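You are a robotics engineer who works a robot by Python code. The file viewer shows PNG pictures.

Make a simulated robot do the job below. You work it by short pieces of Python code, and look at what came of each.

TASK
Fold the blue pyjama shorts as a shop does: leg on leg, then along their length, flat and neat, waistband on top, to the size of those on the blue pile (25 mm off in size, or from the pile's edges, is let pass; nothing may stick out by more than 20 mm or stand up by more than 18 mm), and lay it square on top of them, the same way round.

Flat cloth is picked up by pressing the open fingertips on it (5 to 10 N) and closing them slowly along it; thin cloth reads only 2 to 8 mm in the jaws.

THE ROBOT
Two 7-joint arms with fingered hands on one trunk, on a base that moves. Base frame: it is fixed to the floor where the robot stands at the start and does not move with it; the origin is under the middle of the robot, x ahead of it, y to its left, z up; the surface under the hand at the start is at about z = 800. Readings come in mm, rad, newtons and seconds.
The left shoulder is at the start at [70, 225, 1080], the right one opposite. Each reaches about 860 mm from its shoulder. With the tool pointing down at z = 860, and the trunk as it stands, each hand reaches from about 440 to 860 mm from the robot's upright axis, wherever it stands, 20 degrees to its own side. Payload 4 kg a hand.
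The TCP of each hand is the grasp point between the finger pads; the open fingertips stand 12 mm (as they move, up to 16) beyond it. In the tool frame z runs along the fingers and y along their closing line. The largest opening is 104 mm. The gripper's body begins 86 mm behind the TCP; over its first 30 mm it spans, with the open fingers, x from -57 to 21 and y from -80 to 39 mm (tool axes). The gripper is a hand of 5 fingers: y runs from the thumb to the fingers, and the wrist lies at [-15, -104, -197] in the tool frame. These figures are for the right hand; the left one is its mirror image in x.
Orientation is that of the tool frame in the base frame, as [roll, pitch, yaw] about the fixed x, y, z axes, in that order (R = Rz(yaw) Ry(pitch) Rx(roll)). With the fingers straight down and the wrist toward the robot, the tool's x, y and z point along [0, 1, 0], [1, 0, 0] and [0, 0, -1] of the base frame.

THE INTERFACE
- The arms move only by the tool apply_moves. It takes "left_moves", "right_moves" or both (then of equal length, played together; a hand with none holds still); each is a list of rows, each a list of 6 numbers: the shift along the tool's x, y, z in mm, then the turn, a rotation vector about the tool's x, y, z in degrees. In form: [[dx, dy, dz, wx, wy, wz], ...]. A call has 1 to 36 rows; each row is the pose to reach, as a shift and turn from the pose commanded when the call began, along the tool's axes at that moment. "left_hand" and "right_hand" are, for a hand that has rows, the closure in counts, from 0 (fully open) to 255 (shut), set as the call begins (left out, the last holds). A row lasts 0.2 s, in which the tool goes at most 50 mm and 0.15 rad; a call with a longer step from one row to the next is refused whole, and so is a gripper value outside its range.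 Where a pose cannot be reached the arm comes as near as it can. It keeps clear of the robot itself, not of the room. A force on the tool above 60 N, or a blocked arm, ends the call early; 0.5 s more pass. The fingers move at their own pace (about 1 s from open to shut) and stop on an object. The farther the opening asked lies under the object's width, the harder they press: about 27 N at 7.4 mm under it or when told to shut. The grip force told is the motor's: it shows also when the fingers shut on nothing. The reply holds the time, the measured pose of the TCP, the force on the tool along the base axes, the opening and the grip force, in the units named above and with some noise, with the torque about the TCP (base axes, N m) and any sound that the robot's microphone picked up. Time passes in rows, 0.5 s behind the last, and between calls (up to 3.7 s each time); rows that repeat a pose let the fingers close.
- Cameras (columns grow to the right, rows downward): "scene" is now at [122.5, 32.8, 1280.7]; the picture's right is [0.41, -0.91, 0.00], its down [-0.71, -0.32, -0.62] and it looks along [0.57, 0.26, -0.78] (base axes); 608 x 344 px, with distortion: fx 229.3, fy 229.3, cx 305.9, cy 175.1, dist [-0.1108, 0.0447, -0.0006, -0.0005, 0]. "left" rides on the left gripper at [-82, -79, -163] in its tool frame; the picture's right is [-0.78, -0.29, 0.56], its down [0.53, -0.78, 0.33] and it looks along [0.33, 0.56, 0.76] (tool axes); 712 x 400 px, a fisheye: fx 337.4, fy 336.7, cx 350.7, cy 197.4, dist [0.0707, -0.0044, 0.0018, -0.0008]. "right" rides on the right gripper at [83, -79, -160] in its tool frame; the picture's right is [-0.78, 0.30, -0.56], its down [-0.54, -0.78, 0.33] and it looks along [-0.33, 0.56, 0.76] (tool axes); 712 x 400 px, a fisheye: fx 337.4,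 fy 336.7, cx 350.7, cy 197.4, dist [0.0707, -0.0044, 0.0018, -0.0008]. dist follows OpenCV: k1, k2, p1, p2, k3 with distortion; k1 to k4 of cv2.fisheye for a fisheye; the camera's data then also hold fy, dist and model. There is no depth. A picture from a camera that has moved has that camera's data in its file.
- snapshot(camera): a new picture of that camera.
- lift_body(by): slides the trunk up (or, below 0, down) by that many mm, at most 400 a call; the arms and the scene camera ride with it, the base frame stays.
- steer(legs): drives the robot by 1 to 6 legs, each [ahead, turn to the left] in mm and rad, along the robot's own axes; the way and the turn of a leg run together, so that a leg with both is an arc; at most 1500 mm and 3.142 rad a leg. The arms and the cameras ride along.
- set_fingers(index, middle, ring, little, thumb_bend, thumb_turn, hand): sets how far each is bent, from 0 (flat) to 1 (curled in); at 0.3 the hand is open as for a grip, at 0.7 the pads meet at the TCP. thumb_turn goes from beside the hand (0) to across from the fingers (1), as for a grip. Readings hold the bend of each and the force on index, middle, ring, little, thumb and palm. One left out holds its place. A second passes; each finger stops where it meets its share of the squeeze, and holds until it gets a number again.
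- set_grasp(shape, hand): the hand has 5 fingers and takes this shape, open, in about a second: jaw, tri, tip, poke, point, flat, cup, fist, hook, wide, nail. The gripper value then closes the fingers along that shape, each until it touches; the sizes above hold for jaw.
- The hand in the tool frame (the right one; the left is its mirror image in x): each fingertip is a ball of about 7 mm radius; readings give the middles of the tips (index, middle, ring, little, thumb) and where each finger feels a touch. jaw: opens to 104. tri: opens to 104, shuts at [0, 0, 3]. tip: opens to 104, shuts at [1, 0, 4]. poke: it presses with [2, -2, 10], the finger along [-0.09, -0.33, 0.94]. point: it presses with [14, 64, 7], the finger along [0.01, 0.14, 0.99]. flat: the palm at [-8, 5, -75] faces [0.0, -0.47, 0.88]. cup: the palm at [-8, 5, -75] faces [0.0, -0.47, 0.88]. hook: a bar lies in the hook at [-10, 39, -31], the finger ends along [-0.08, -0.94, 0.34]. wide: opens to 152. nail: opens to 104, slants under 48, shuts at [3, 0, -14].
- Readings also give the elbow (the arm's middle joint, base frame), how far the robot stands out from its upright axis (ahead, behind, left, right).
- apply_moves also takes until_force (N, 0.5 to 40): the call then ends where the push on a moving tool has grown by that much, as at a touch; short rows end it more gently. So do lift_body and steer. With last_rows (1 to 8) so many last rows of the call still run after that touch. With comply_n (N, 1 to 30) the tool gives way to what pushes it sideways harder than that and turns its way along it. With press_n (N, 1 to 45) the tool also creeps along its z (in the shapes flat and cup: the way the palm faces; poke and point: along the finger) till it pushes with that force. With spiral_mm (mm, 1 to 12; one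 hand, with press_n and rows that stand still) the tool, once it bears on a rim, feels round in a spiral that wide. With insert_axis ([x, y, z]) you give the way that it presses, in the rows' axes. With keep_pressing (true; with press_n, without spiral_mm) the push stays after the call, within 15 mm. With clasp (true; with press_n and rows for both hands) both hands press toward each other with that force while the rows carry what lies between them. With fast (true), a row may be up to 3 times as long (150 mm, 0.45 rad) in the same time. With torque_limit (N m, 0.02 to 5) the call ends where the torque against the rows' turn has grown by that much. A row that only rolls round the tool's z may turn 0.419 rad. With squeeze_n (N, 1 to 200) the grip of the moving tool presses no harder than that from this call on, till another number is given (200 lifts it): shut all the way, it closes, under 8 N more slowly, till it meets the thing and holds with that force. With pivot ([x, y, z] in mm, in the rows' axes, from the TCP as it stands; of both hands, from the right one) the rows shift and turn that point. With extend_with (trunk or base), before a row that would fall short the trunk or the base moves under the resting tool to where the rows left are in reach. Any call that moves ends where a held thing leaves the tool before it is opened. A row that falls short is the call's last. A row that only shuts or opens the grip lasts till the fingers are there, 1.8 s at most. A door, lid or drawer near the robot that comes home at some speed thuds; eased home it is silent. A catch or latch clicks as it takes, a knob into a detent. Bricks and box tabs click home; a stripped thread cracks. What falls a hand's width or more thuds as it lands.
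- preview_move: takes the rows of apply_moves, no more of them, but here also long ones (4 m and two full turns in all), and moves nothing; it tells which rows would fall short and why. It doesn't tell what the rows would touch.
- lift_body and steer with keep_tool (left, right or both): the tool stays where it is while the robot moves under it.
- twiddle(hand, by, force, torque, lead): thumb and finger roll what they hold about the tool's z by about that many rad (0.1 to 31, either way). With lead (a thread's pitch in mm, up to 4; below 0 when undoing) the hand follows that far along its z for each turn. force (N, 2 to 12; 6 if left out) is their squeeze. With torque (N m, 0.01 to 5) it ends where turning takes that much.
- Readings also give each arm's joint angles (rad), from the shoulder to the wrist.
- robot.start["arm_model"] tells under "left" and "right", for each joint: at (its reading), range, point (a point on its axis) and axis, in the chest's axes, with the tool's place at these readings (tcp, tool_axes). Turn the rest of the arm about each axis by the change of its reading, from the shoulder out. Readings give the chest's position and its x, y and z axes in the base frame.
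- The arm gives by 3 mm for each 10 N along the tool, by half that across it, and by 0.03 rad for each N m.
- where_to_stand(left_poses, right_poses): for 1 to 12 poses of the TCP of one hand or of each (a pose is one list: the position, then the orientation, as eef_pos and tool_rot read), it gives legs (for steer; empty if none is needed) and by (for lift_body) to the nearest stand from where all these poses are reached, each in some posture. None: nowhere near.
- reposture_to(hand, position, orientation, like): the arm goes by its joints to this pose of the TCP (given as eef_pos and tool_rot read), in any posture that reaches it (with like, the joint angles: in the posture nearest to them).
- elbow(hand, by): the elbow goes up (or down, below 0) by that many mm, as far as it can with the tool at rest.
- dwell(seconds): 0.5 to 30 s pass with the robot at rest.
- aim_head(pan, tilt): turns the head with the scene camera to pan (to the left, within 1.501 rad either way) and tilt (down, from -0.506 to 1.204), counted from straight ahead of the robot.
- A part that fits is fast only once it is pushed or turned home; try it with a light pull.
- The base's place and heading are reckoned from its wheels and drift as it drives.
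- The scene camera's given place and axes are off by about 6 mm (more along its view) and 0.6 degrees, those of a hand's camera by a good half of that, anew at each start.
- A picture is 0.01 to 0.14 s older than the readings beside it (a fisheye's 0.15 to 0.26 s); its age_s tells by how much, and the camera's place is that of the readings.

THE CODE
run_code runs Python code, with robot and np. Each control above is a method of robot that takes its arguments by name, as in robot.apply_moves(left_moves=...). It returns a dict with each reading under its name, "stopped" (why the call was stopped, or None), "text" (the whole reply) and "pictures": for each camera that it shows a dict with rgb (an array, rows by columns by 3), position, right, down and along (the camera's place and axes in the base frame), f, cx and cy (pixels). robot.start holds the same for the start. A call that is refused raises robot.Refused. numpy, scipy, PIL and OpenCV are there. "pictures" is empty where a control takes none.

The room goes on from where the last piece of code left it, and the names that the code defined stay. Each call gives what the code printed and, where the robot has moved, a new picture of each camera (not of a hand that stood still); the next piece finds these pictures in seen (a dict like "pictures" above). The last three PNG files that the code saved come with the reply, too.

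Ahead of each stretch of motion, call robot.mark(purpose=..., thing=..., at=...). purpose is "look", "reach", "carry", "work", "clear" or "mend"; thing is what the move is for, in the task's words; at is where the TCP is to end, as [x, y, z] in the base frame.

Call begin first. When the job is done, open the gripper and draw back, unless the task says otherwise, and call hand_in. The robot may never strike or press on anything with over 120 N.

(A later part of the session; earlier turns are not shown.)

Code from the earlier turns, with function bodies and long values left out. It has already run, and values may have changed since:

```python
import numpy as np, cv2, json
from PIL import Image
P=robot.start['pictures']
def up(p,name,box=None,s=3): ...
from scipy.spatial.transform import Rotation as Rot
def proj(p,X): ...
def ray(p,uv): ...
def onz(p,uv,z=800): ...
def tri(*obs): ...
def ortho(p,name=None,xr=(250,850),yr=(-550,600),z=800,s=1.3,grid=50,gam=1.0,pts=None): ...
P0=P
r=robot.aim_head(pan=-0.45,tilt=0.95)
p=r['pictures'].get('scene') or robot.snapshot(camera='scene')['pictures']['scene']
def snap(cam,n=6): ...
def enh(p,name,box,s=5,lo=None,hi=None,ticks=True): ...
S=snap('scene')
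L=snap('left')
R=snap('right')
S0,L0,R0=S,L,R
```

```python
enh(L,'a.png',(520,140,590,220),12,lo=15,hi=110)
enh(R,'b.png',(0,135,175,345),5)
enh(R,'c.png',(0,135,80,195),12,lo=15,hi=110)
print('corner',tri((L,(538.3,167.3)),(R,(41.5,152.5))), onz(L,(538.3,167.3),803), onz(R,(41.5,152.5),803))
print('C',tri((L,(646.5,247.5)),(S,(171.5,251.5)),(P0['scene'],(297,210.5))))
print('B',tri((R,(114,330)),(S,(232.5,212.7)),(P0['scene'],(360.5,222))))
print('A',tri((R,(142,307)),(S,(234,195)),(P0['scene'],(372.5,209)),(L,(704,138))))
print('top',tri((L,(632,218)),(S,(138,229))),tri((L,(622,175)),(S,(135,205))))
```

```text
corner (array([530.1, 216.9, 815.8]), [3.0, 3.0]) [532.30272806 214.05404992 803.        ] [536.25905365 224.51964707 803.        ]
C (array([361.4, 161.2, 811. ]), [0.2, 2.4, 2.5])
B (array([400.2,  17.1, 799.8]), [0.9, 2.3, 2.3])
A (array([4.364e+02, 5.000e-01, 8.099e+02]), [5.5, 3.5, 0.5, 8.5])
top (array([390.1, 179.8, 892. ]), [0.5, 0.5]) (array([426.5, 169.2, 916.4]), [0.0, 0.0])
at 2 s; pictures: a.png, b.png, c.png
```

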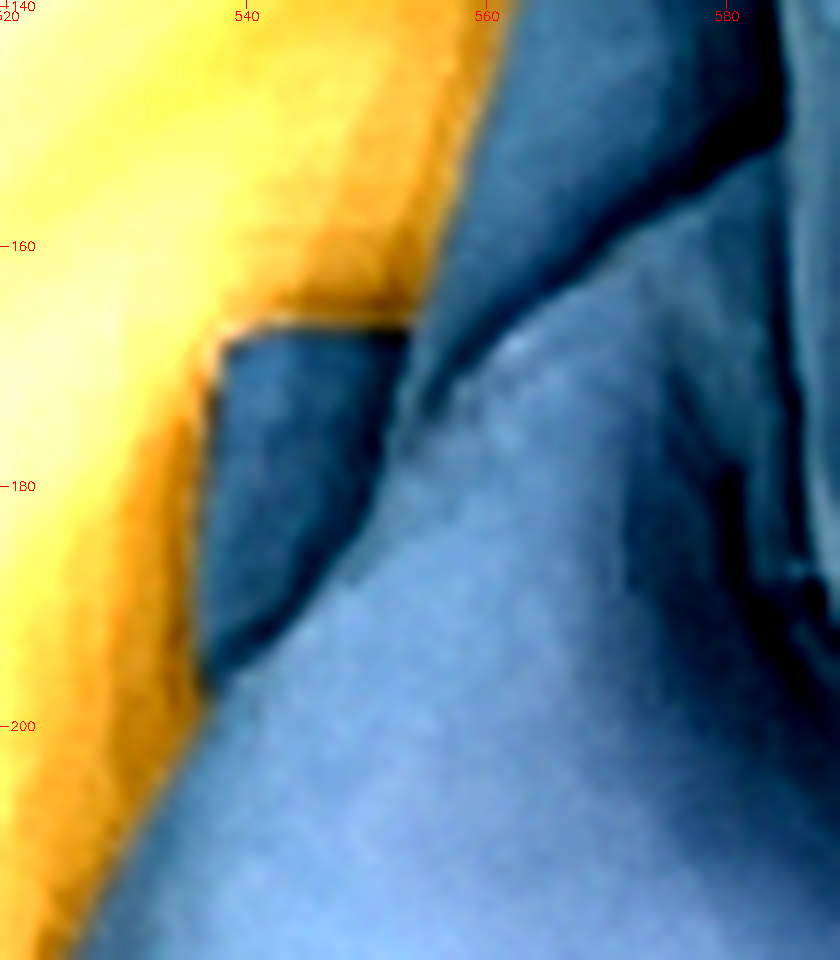

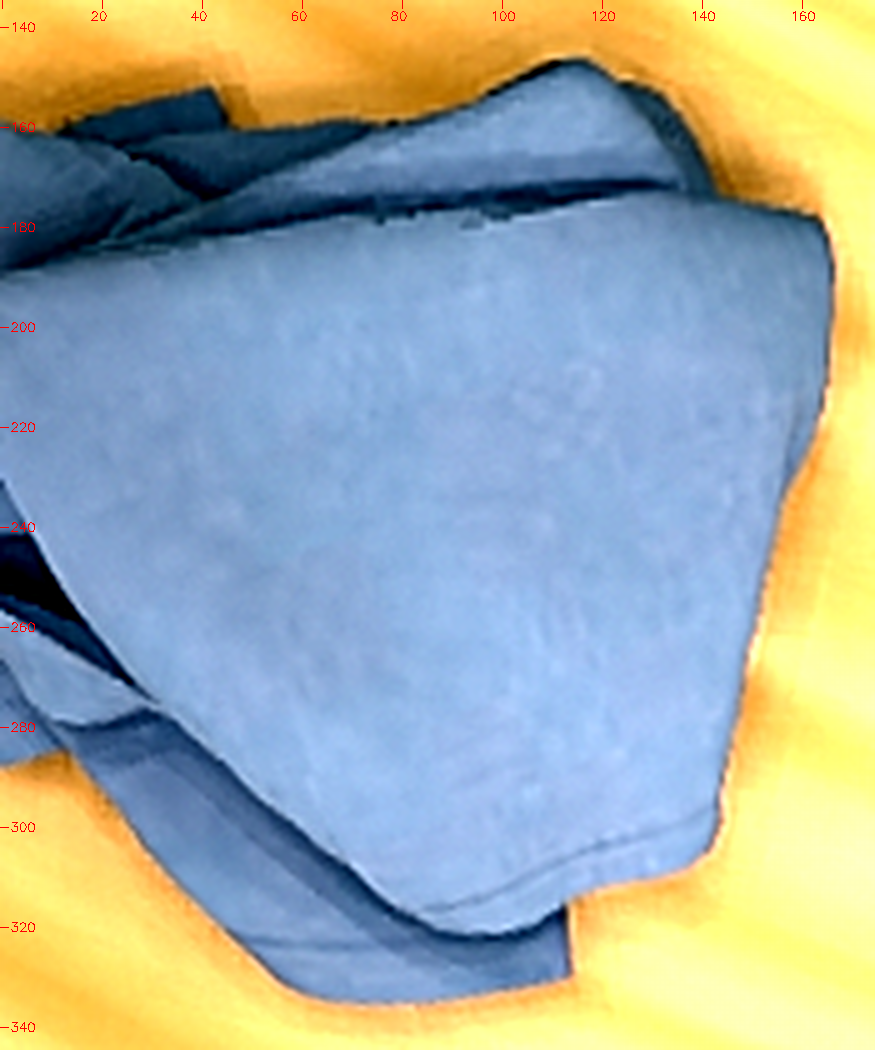

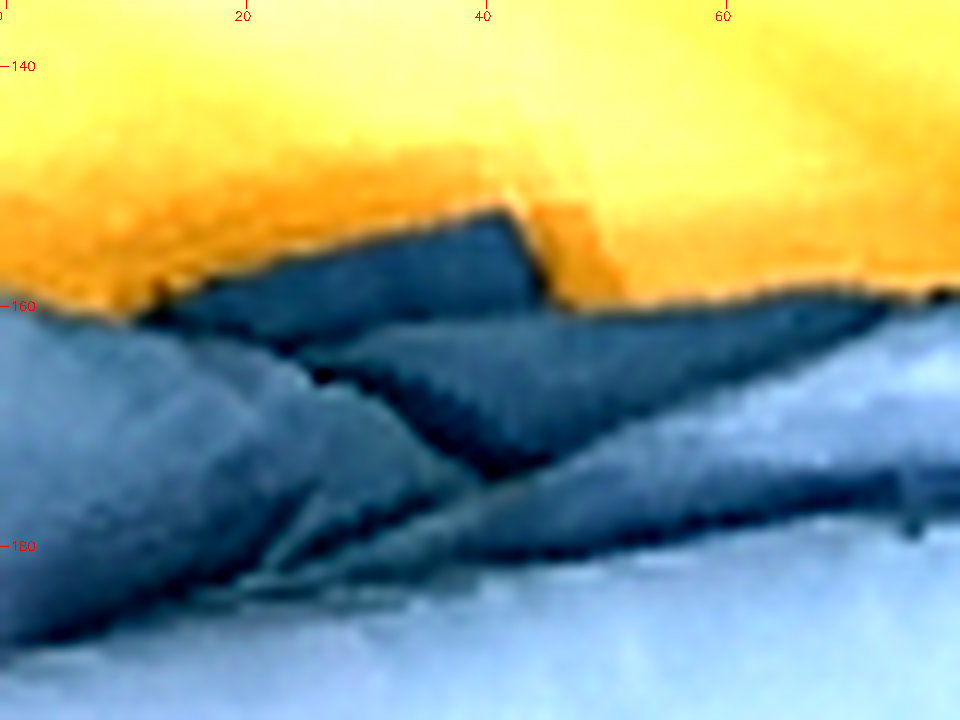

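```python
from scipy.spatial.transform import Slerp
R0m=np.array([[0,1,0],[1,0,0],[0,0,-1.]])
def RD(psi=0,pitch=0,roll=0):
    # psi: heading of tool y; pitch>0: fingers lean forward (along tool y heading); roll>0: fingers lean to the left
    return (Rot.from_euler('z',psi,degrees=True)*Rot.from_euler('y',-pitch,degrees=True)*Rot.from_euler('x',roll,degrees=True)).as_matrix()@R0m
ST=dict(r)
def upd(r):
    global ST
    for k,v in r.items():
        if k not in('pictures',): ST[k]=v
    return r
def pose(h): return np.array(ST[h+'_eef_pos'],float),Rot.from_euler('xyz',ST[h+'_tool_rot']).as_matrix()
def brief(r=None):
    r=r or ST
    print('t',r.get('time'),'stopped',r.get('stopped'))
    for h in('left','right'):
        if h+'_eef_pos' in r:
            print(h,r[h+'_eef_pos'],r[h+'_tool_rot'],'F',r[h+'_contact_force'],'w',r[h+'_gripper_width'],'g',r[h+'_gripper_force'],'ff',r[h+'_finger forces'],'elb',r[h+'_elbow'])
    ex=[l for l in r['text'].split('\n') if not l.startswith(('left_','right_','time','trunk','stands','chest','head','robot x'))]
    if ex: print(ex)
def curve(h,wps,N=400,smooth=True):
    from scipy.interpolate import PchipInterpolator
    p0,Rr=pose(h); ps=[p0]; Rs=[Rr]
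    for w in wps:
        if isinstance(w,tuple): ps.append(np.array(w[0],float)); Rs.append(w[1])
        else: ps.append(np.array(w,float)); Rs.append(Rs[-1])
    return np.array(ps),Rot.from_matrix(np.array(Rs))
def plan(left=None,right=None,v=40,w=0.12,ease=True,smooth=True,nmin=1):
    from scipy.interpolate import PchipInterpolator,interp1d
    C={h:curve(h,x) for h,x in(('left',left),('right',right)) if x is not None}
    seg=None
    for h,(ps,Rs) in C.items():
        d=np.maximum(np.linalg.norm(np.diff(ps,axis=0),axis=1)/v,(Rs[:-1].inv()*Rs[1:]).magnitude()/w)
        seg=d if seg is None else np.maximum(seg,d)
    T=np.r_[0,np.cumsum(np.maximum(seg,1e-3))]
    n=max(nmin,int(np.ceil(T[-1]))+(1 if ease and T[-1]>2 else 0))
    while True:
        wt=np.ones(n)
        if ease and n>3: wt[0]=wt[-1]=0.5
        t=np.cumsum(wt)/wt.sum()*T[-1]; t[-1]=T[-1]; t=np.minimum(t,T[-1])
        out={}; ok=True
        for h,(ps,Rs) in C.items():
            f=PchipInterpolator(T,ps,axis=0) if smooth else interp1d(T,ps,axis=0)
            Pp=f(t); Rq=Slerp(T,Rs)(t); Rm=Rs[0].as_matrix()
            out[h+'_moves']=np.c_[(Pp-ps[0])@Rm,(Rs[0].inv()*Rq).as_rotvec(degrees=True)].round(2).tolist()
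            if np.linalg.norm(np.diff(np.r_[ps[:1],Pp],axis=0),axis=1).max()>49.5: ok=False
        if ok: return out
        n+=1
def go(left=None,right=None,v=40,w=0.12,ease=True,smooth=True,nmin=1,hold=0,q=False,**kw):
    m=plan(left,right,v,w,ease,smooth,nmin)
    for k in m: m[k]=m[k]+[m[k][-1]]*hold
    r=upd(robot.apply_moves(**m,**kw))
    if not q: brief(r)
    return r
def pv(left=None,right=None,v=45,**kw):
    m=plan(left,right,v=v,w=0.14,ease=False)
    print(robot.preview_move(**m)['text'])
def rpy(Rm): return Rot.from_matrix(Rm).as_euler('xyz').round(4).tolist()
print(onz(L,[(538.3,167.3),(537,197),(553,166),(548,185)],806))
pv(left=[([525,215,900],RD(-37)),[525,215,812],[525,215,1100],[500,200,1500]])
for x in (250,300,350,400):
    print(x,robot.where_to_stand(left_poses=[[x,200,812]+rpy(RD(0))])['text'])
```

```text
[[531.0274172  214.5916918  806.        ]
 [495.46244933 240.34712051 806.        ]
 [520.43872752 196.86633645 806.        ]
 [501.3038479  218.45118816 806.        ]]
left hand would fall short: row 25, 26, 27, 28, 29 (row 25: joint 2 at its end (1 is at the shoulder); short by 29.0 mm and 0.0 rad; the last pose is in reach with the trunk moved by 150.0 mm; with extend_with the robot looks for a place from which the rows are in reach)
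left fingertips at the last pose, as now bent (base frame): [[542.0, 160.0, 1497.0], [553.0, 173.0, 1496.0], [564.0, 186.0, 1500.0], [571.0, 199.0, 1519.0], [453.0, 235.0, 1498.0]]
250 legs: []
by: 200.0
300 legs: []
by: 200.0
350 legs: []
by: 100.0
400 legs: []
by: 0.0
at 2 s; pictures: scene
```

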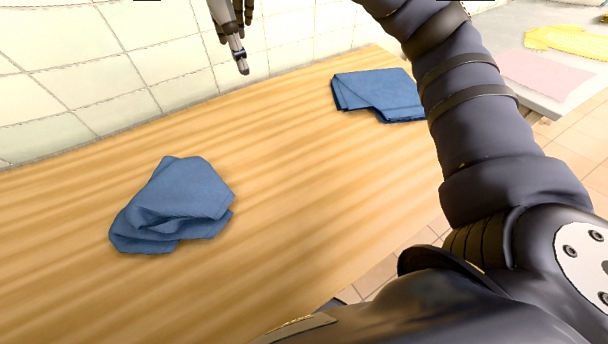

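```python
robot.mark(purpose='reach',thing='corner of the blue pyjama shorts',at=[514,222,812])
r=go(left=[([520,228,905],RD(-36))],left_hand=120)
L=snap('left'); 
print(r['left_fingertips'])
c=proj(L,[520,220,806]); print(c)
enh(L,'a.png',(int(c[0])-90,int(c[1])-80,int(c[0])+90,int(c[1])+80),6,lo=10,hi=150)
```

```text
t 3.6 stopped None
left [519.5, 228.3, 905.1] [-3.14, 0.0, 0.942] F [-0.5, 0.5, -0.2] w 54.4 g 0.2 ff [0.0, 0.0, 0.0, 0.0, 0.1, 0.0] elb [221.0, 482.0, 1223.0]
right [500.8, -90.7, 1103.6] [-3.142, 0.0, 1.571] F [0.5, 0.0, -0.2] w 103.7 g 0.1 ff [0.0, 0.0, 0.0, 0.1, 0.1, 0.0] elb [363.0, -368.0, 1138.0]
["left joints allow a turn about the tool's z of: [1.745, 0.0]"]
[[-6.3, 34.4, 4.1], [11.1, 35.2, 4.6], [26.7, 36.2, -0.5], [42.5, 36.9, -11.5], [-0.3, -35.5, 3.1]]
[419.93982367 272.0934058 ]
at 4 s; pictures: scene, left, a.png
```

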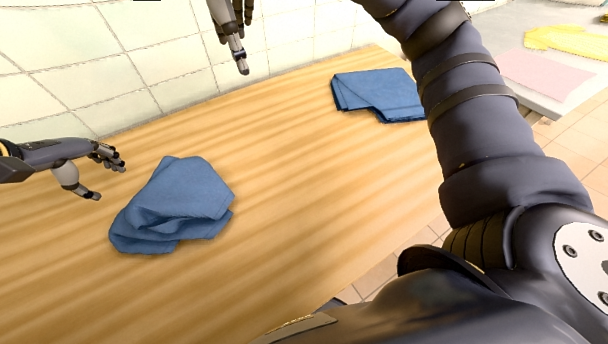

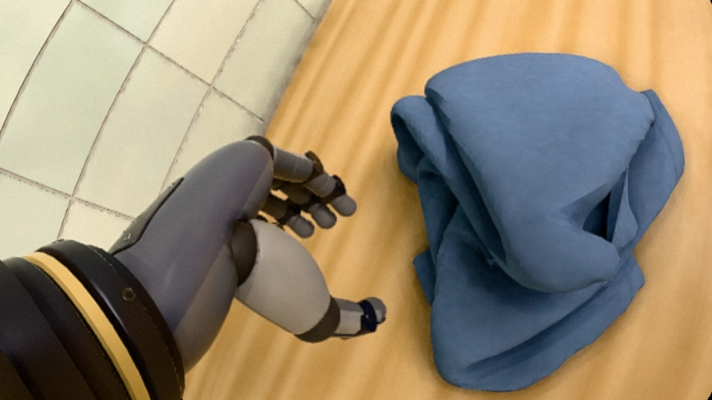

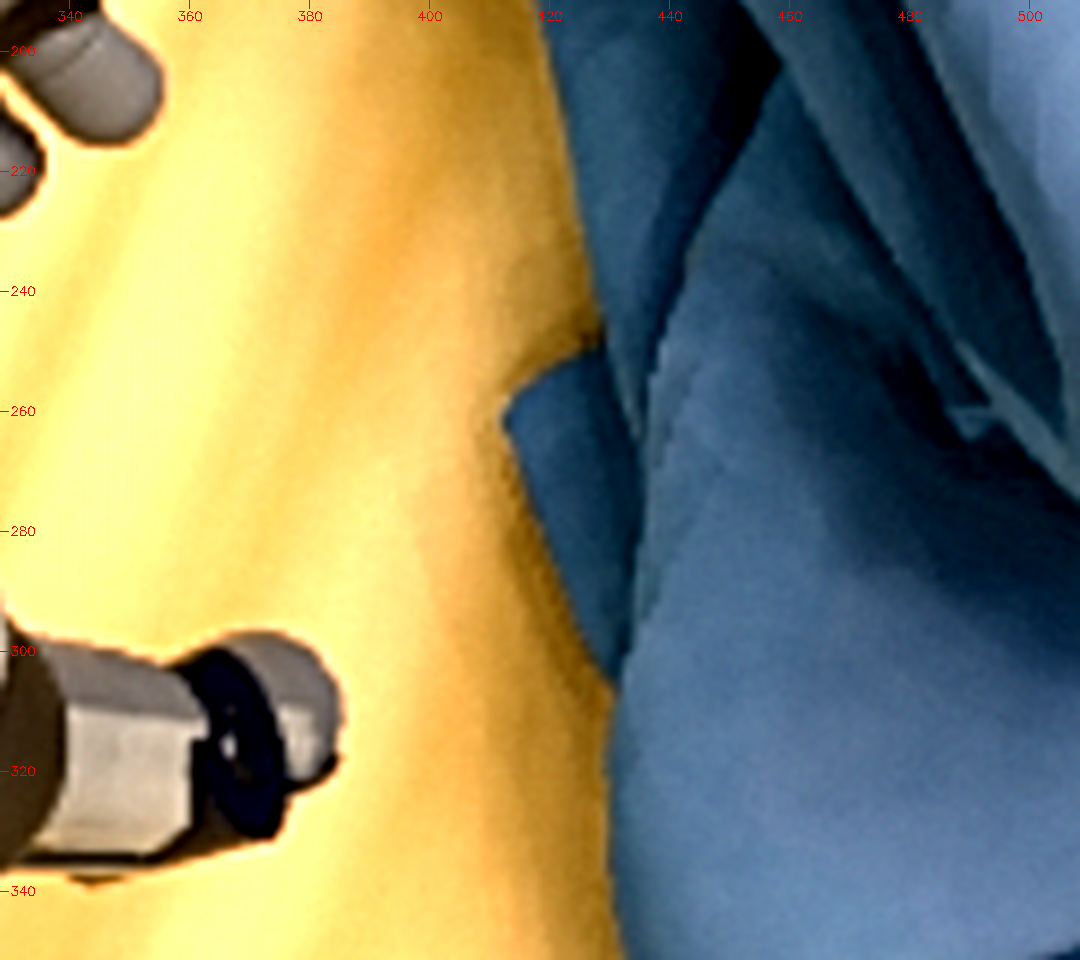

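```python
L1=L
print(tri((L0,(538.0,167.8)),(R0,(41.5,152.3)),(L1,(412.3,261))))
print(tri((L0,(538.0,167.8)),(L1,(412.3,261))))
print(tri((L0,(646.5,247.5)),(L1,(644,284))))
print(tri((L0,(632,218)),(L1,(617,273)),(S0,(138,229))))
enh(L1,'a.png',(380,40,700,400),3,lo=10,hi=170)
enh(L1,'b.png',(400,235,450,315),12,lo=25,hi=125)
```

```text
(array([529.5, 216.5, 814. ]), [2.0, 4.6, 2.9])
(array([531.8, 214.9, 803.9]), [0.2, 0.2])
(array([361.9, 159.3, 804.7]), [0.3, 0.3])
(array([389.5, 178.2, 893.5]), [2.3, 2.7, 0.5])
at 4 s; pictures: a.png, b.png
```

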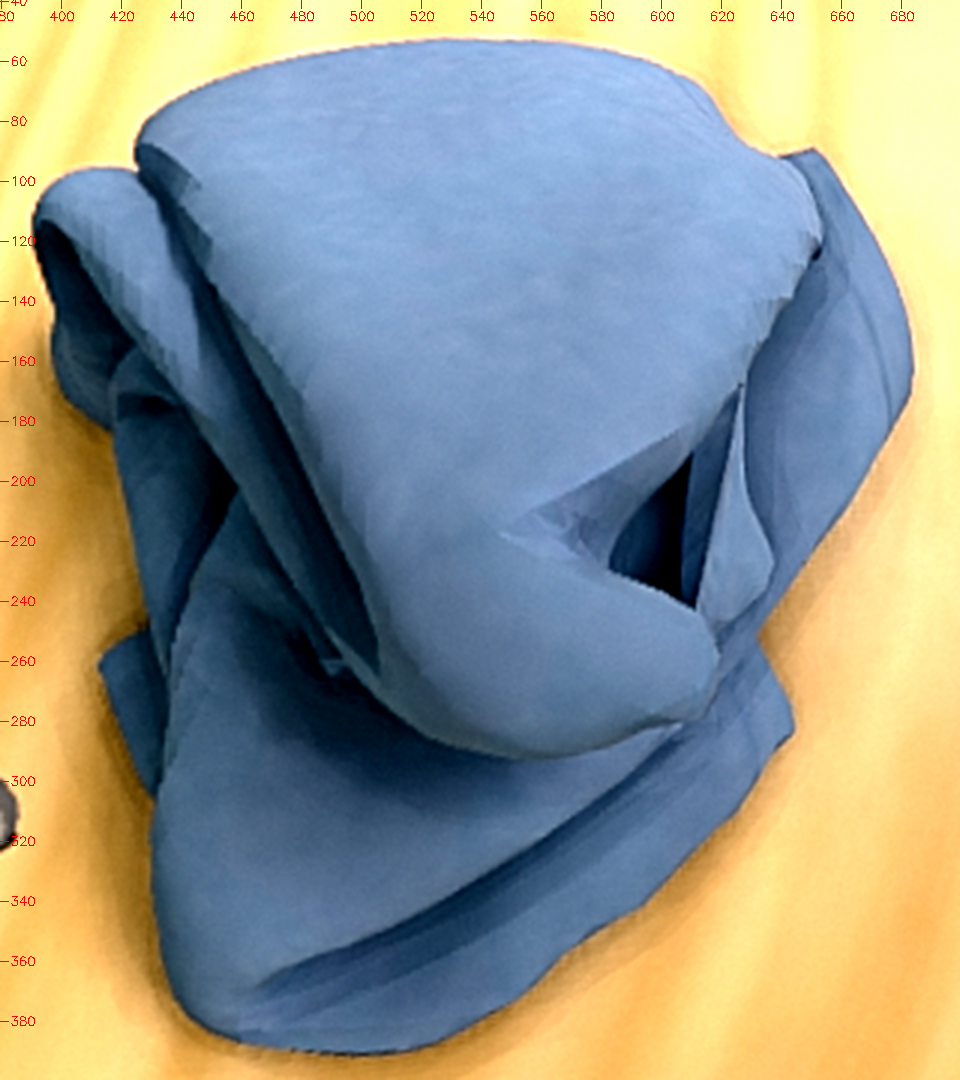

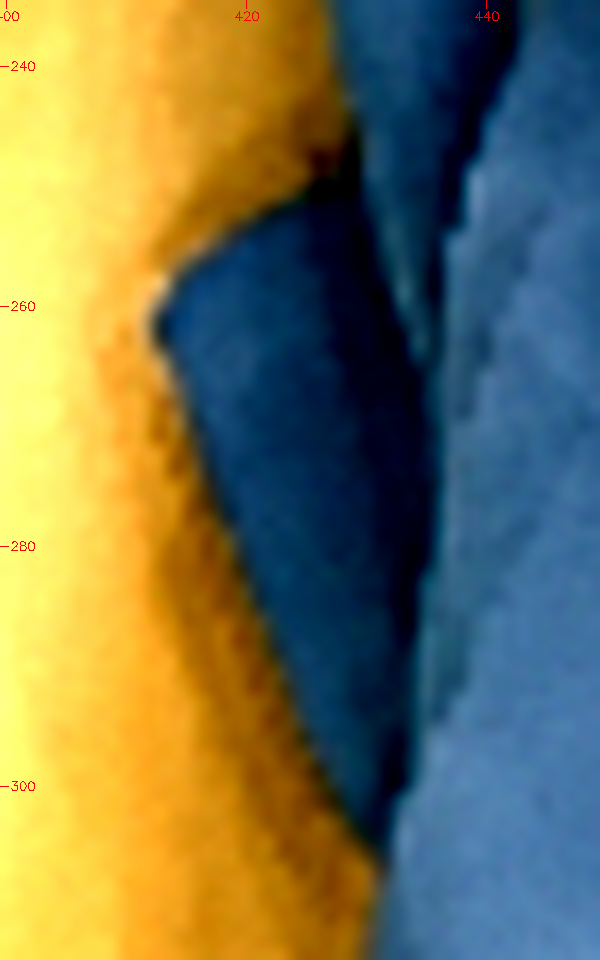

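```python
V=np.array([532,215.]);u1=np.array([-.81,.586]);u2=np.array([-.586,-.81])
def cp(a,b,z): return list(V+a*u1+b*u2)+[z]
def cnt(w): return int(round(255*(1-w/104)))
robot.mark(purpose='reach',thing='corner of the blue pyjama shorts',at=cp(30,12,814))
r=go(left=[(cp(16,4,860),RD(-36)),cp(18,6,832),cp(30,12,824)],left_hand=cnt(33),v=18,q=True)
r=go(left=[cp(30,12,800)],v=4,ease=False,until_force=5)
L=snap('left'); enh(L,'a.png',(300,150,500,330),5,lo=10,hi=170)
print(r['left_fingertips'])
```

```text
t 6.7 stopped stopped in row 5 (left hand): the force on the tool changed by as much as was asked; the commanded pose now lies on the row's line, as far along as the tool got
left [501.6, 222.2, 815.0] [-3.14, -0.002, 0.944] F [-0.5, -0.4, 2.3] w 34.4 g 0.1 ff [0.1, 0.0, 0.0, 0.0, 0.0, 0.1] elb [252.0, 475.0, 1196.0]
right [500.7, -90.8, 1103.4] [-3.142, 0.0, 1.571] F [-0.6, -1.7, -0.2] w 103.7 g 0.1 ff [0.0, 0.0, 0.0, 0.0, 0.0, 0.0] elb [363.0, -368.0, 1137.0]
["left joints allow a turn about the tool's z of: [0.0, -1.396]", "stopped in row 5 (left hand): the force on the tool changed by as much as was asked; the commanded pose now lies on the row's line, as far along as the tool got"]
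[[-6.4, 23.1, 4.1], [11.3, 24.2, 4.4], [27.5, 24.2, 0.0], [43.7, 25.9, -11.7], [-0.1, -24.8, 2.8]]
at 7 s; pictures: scene, left, a.png
```

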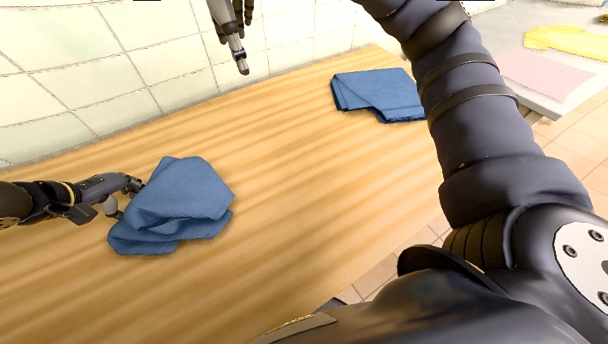

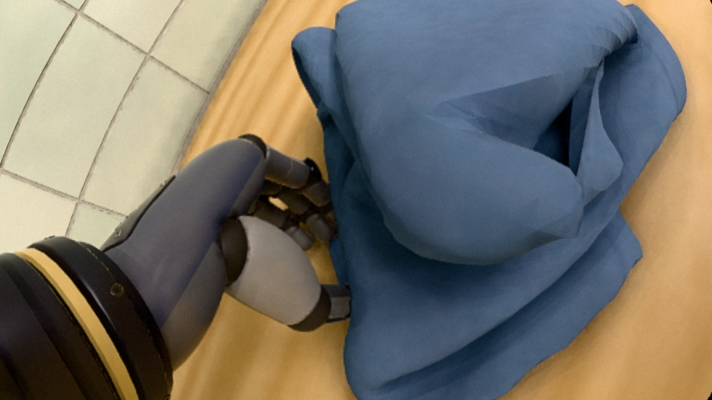

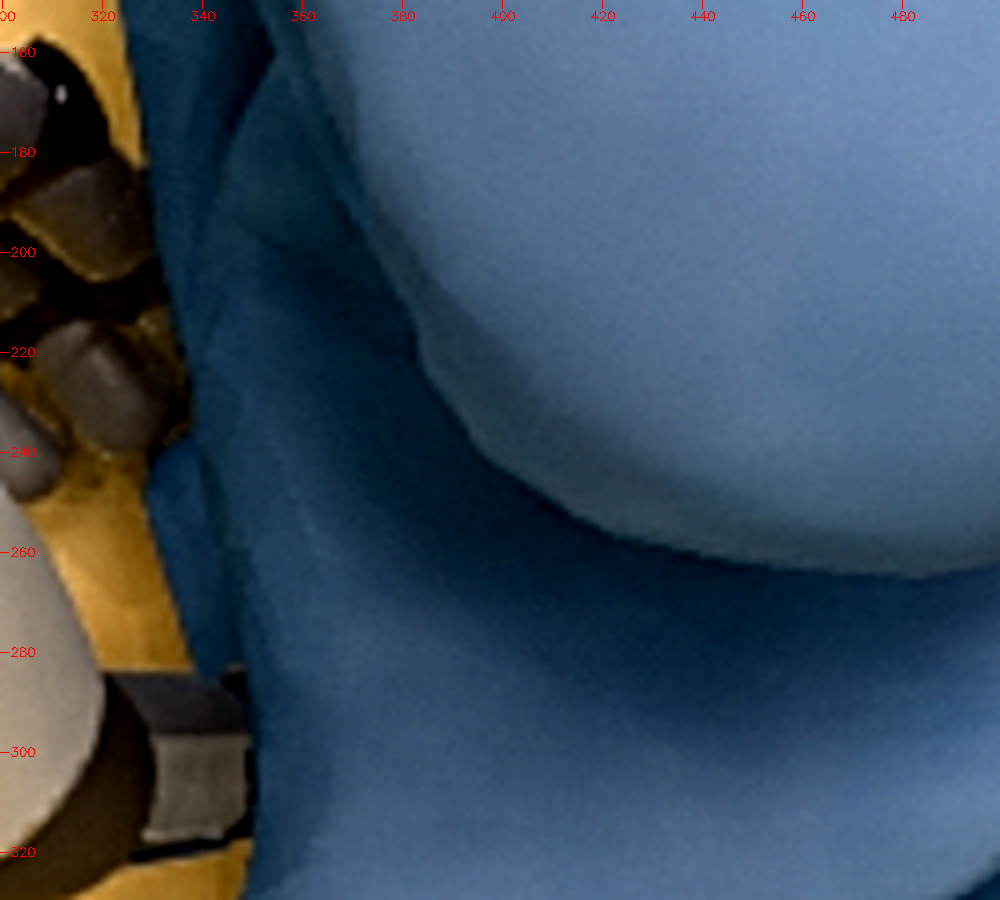

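```python
def tips(h):
    p,Rm=pose(h); return (p+np.array(ST[h+'_fingertips'])@Rm.T).round(1)
print(tips('left')); print(proj(L,tips('left')).round())
print(onz(L,[(329,246.5),(339,284),(337,236)],804))
print(onz(L,(643,256),804.7))
S=snap('scene'); 
Image.fromarray(np.hstack([cv2.resize(q['rgb'][140:270,80:250],None,fx=4,fy=4,interpolation=cv2.INTER_CUBIC) for q in (S0,S)])).save('a.png')
```

```text
[[516.6 203.5 810.9]
 [527.8 217.2 810.6]
 [537.3 230.3 815. ]
 [548.2 242.4 826.7]
 [481.5 236.7 812.2]]
[[343. 222.]
 [322. 235.]
 [300. 246.]
 [270. 251.]
 [358. 297.]]
[[523.82707809 221.98845376 804.        ]
 [502.98671255 238.6564237  804.        ]
 [521.83284351 213.39618305 804.        ]]
[360.98974472 157.76050236 804.7       ]
at 7 s; pictures: a.png
```

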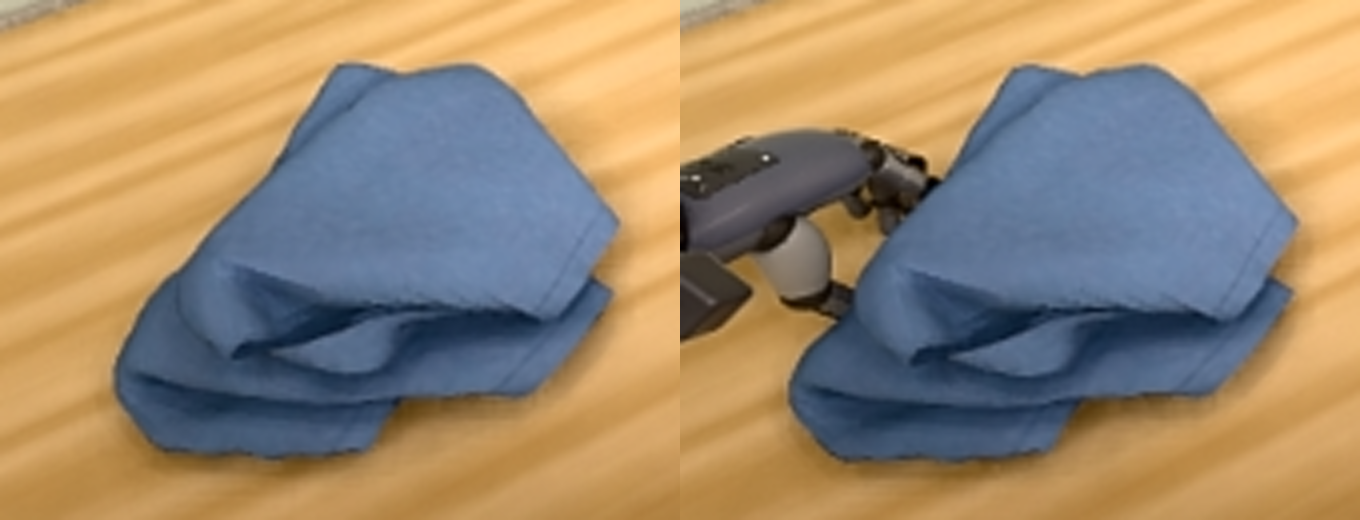

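```python
robot.mark(purpose='reach',thing='corner of the blue pyjama shorts',at=cp(30,12,812))
r=upd(robot.apply_moves(left_moves=[[0,0,0,0,0,0]]*4,press_n=6)); brief(r)
r=upd(robot.apply_moves(left_moves=[[0,0,0,0,0,0]]*7,press_n=6,left_hand=255)); brief(r)
print(r['left_fingertips'])
L=snap('left'); enh(L,'a.png',(270,170,420,330),6,lo=10,hi=170)
```

```text
t 8.0 stopped None
left [501.4, 221.9, 814.4] [-3.14, -0.003, 0.942] F [0.7, 0.8, 4.8] w 33.3 g 0.0 ff [0.0, 0.0, 0.1, 0.0, 0.0, 0.1] elb [252.0, 475.0, 1195.0]
right [500.2, -90.8, 1103.8] [-3.142, 0.0, 1.571] F [0.4, -2.9, -0.1] w 103.7 g 0.2 ff [0.1, 0.0, 0.0, 0.0, 0.0, 0.0] elb [363.0, -368.0, 1138.0]
["left joints allow a turn about the tool's z of: [0.0, -1.396]"]
t 9.9 stopped None
left [501.6, 221.7, 814.8] [3.14, -0.002, 0.942] F [-0.2, -3.3, 6.0] w 4.9 g 13.7 ff [0.1, 0.0, 0.0, 0.0, 0.1, 0.0] elb [252.0, 475.9, 1195.0]
right [500.4, -91.3, 1103.7] [-3.142, 0.0, 1.571] F [0.2, -3.3, 0.1] w 103.7 g 0.0 ff [0.0, 0.0, 0.1, 0.0, 0.0, 0.0] elb [363.0, -368.0, 1138.0]
["left joints allow a turn about the tool's z of: [0.0, -1.396]"]
[[-6.4, 3.4, 3.9], [11.5, 5.2, 4.7], [26.5, 0.1, 1.0], [43.1, 2.0, -12.6], [0.3, -21.0, 3.2]]
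at 11 s; pictures: scene, left, a.png
```

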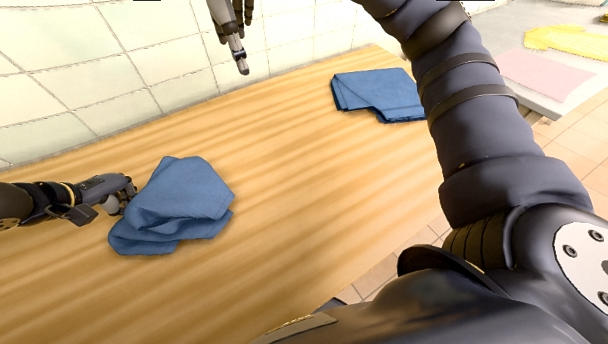

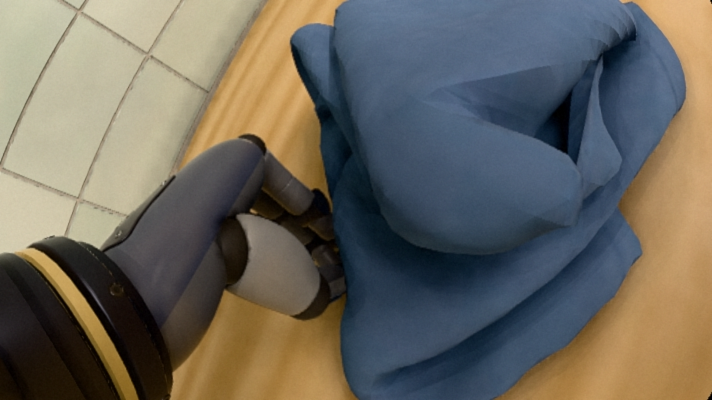

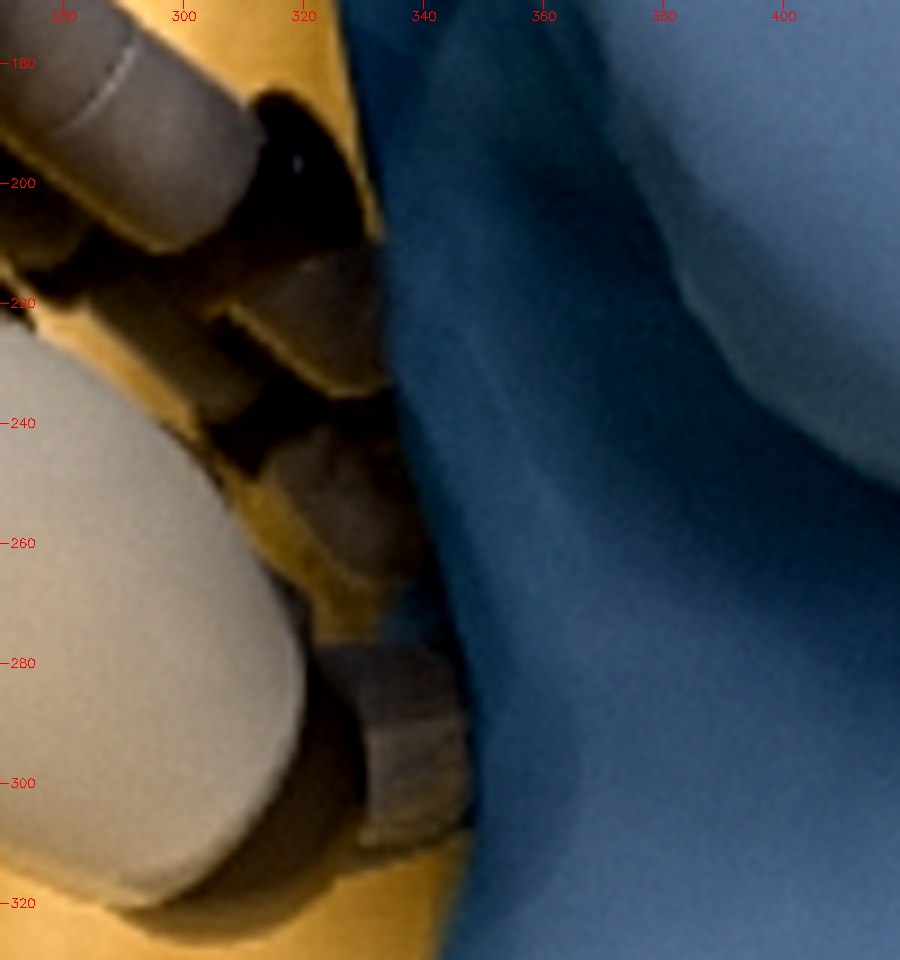

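```python
robot.mark(purpose='work',thing='blue pyjama shorts, lifting by the corner to unravel them',at=[525,255,900])
r=go(left=[[503,224,830],[525,255,900]],v=14)
print(r['left_fingertips'])
L=snap('left'); enh(L,'a.png',(270,170,470,350),5,lo=10,hi=170)
```

```text
t 12.7 stopped None
left [524.4, 255.8, 897.4] [3.142, 0.0, 0.944] F [-1.5, -0.4, -1.9] w 0.0 g 26.6 ff [0.1, 0.1, 0.1, 0.0, 0.0, 0.0] elb [212.0, 492.0, 1214.0]
right [501.0, -90.8, 1103.5] [-3.14, 0.0, 1.571] F [0.3, -2.5, 0.9] w 103.7 g 0.0 ff [0.1, 0.0, 0.1, 0.0, 0.0, 0.0] elb [363.0, -368.0, 1138.0]
["left joints allow a turn about the tool's z of: [1.92, 0.0]"]
[[-7.4, 2.4, 4.5], [9.2, 0.1, 3.9], [26.5, 0.1, 1.0], [43.1, 2.0, -12.6], [-2.0, -12.3, 2.2]]
at 13 s; pictures: scene, left, a.png
```

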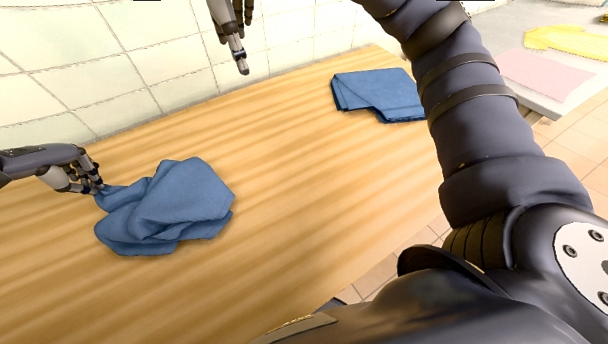

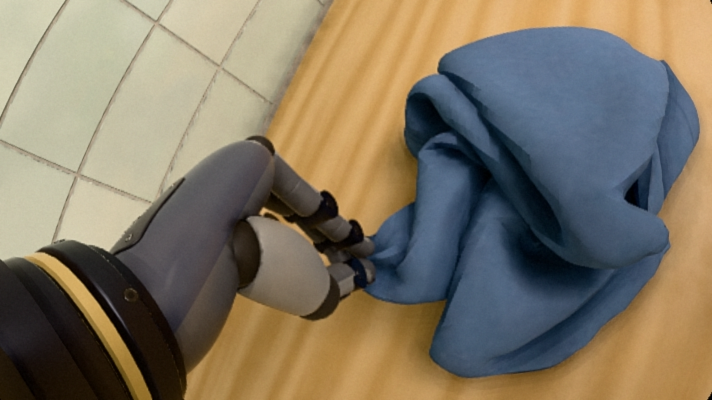

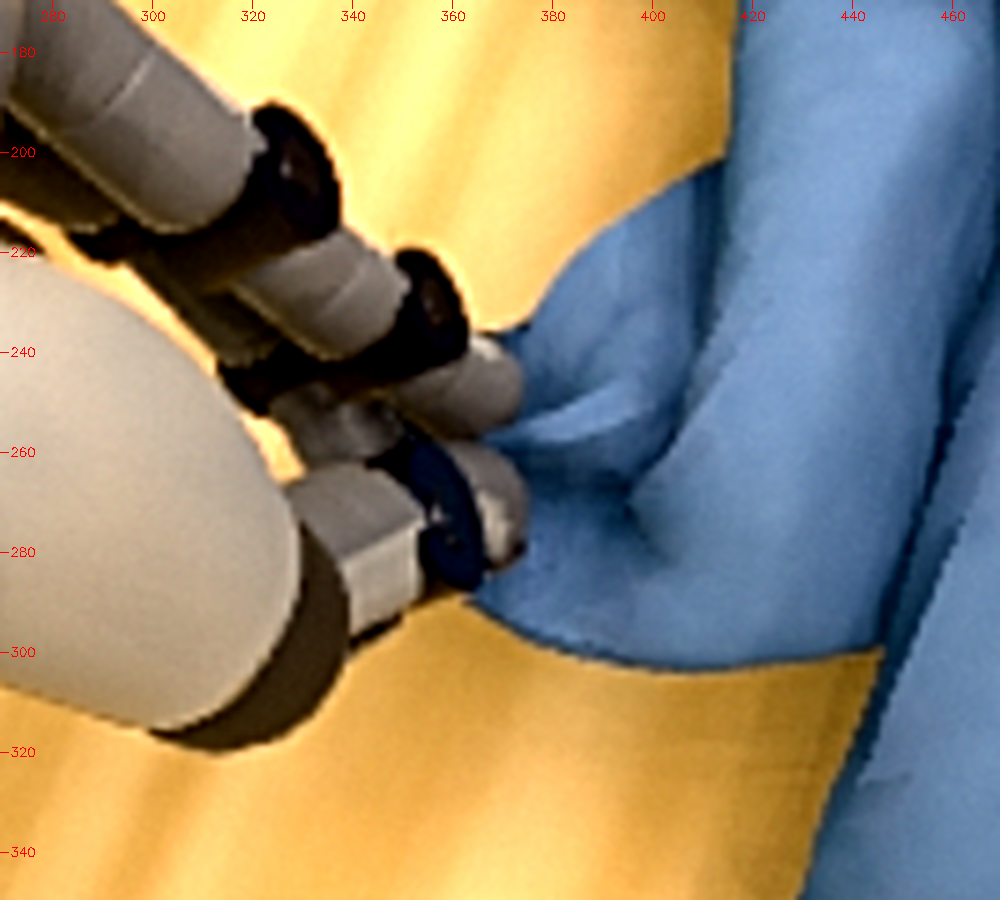

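```python
robot.mark(purpose='work',thing='blue pyjama shorts, lifting by the corner to unravel them',at=[520,200,1270])
r=go(left=[[525,250,1000],[520,200,1270]],v=30)
r=upd(robot.aim_head(pan=0.33,tilt=0.62))
S=snap('scene'); up(S,'a.png',None,2.5)
```

```text
t 16.0 stopped None
left [519.6, 200.9, 1270.1] [3.142, 0.0, 0.942] F [0.2, 1.6, -2.6] w 0.0 g 27.2 ff [0.1, 0.1, 0.1, 0.0, 0.0, 0.0] elb [209.0, 411.0, 1316.0]
right [501.1, -90.5, 1103.4] [-3.142, 0.0, 1.571] F [-0.5, -2.1, 1.2] w 103.7 g 0.1 ff [0.0, 0.0, 0.0, 0.0, 0.1, 0.0] elb [363.0, -368.0, 1138.0]
["left joints allow a turn about the tool's z of: [0.698, -0.873]"]
at 18 s; pictures: scene, left, a.png
```

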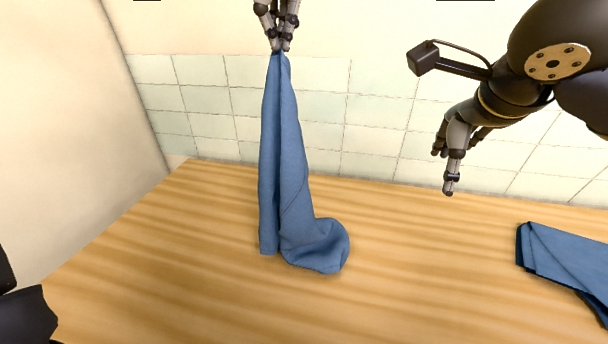

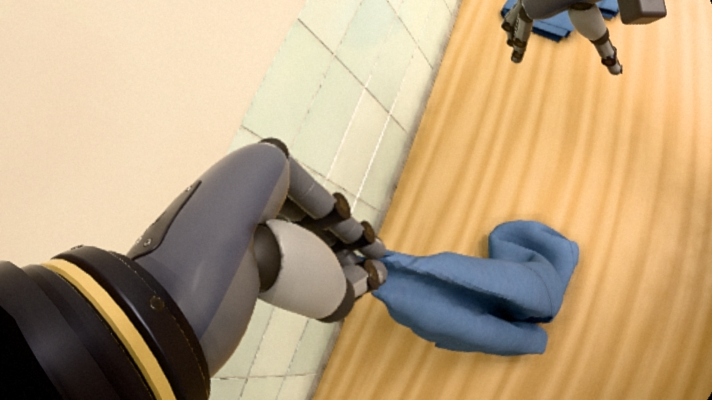

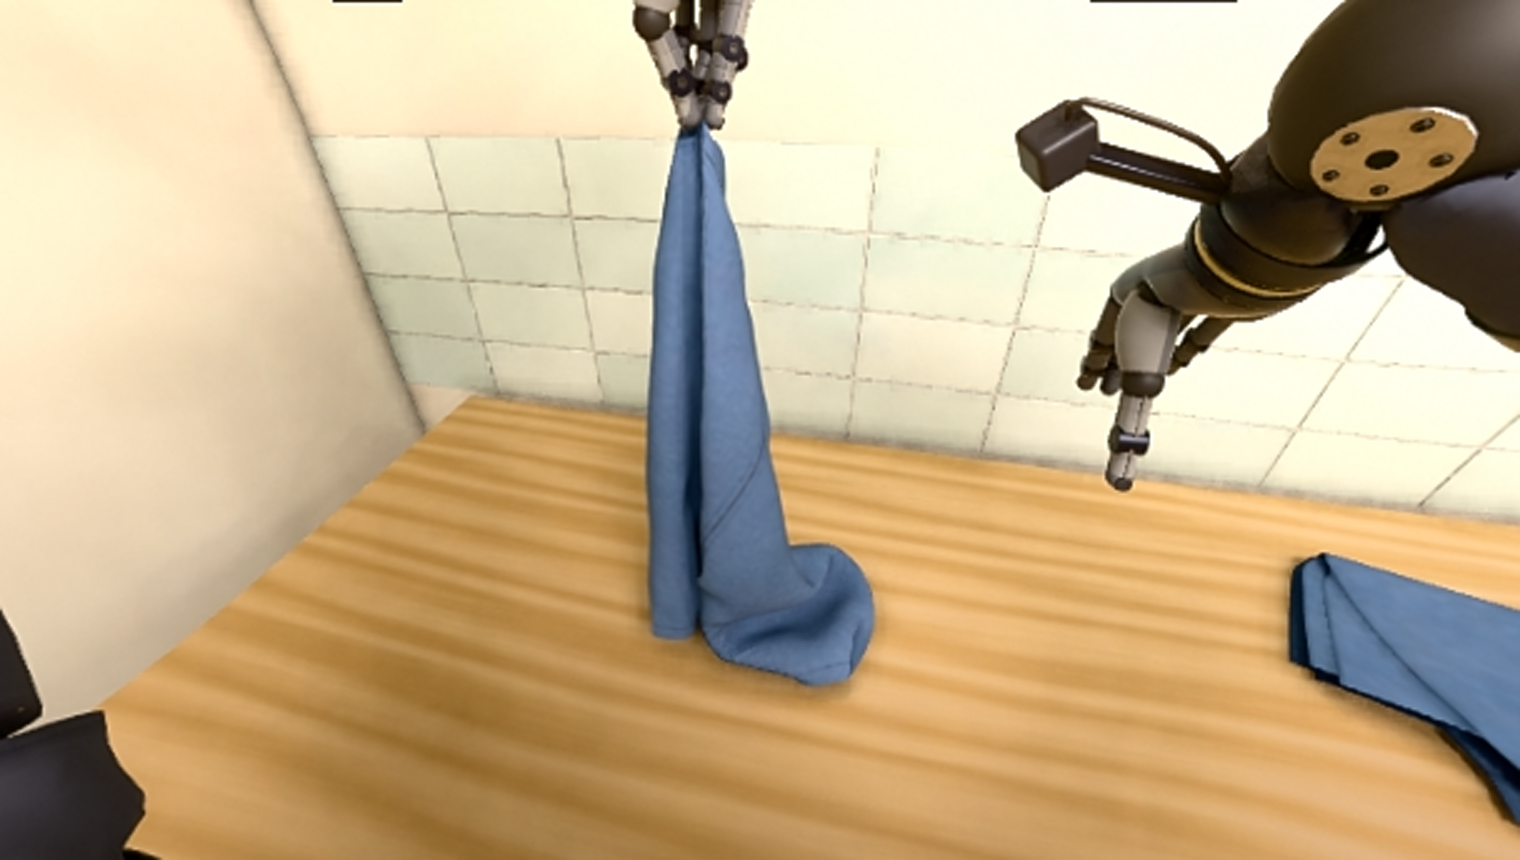

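```python
L=snap('left');R=snap('right')
enh(S,'a.png',(235,35,370,285),4)
enh(L,'b.png',(350,205,600,370),5)
up(R,'c.png',None,2)
```

```text
at 20 s; pictures: a.png, b.png, c.png
```

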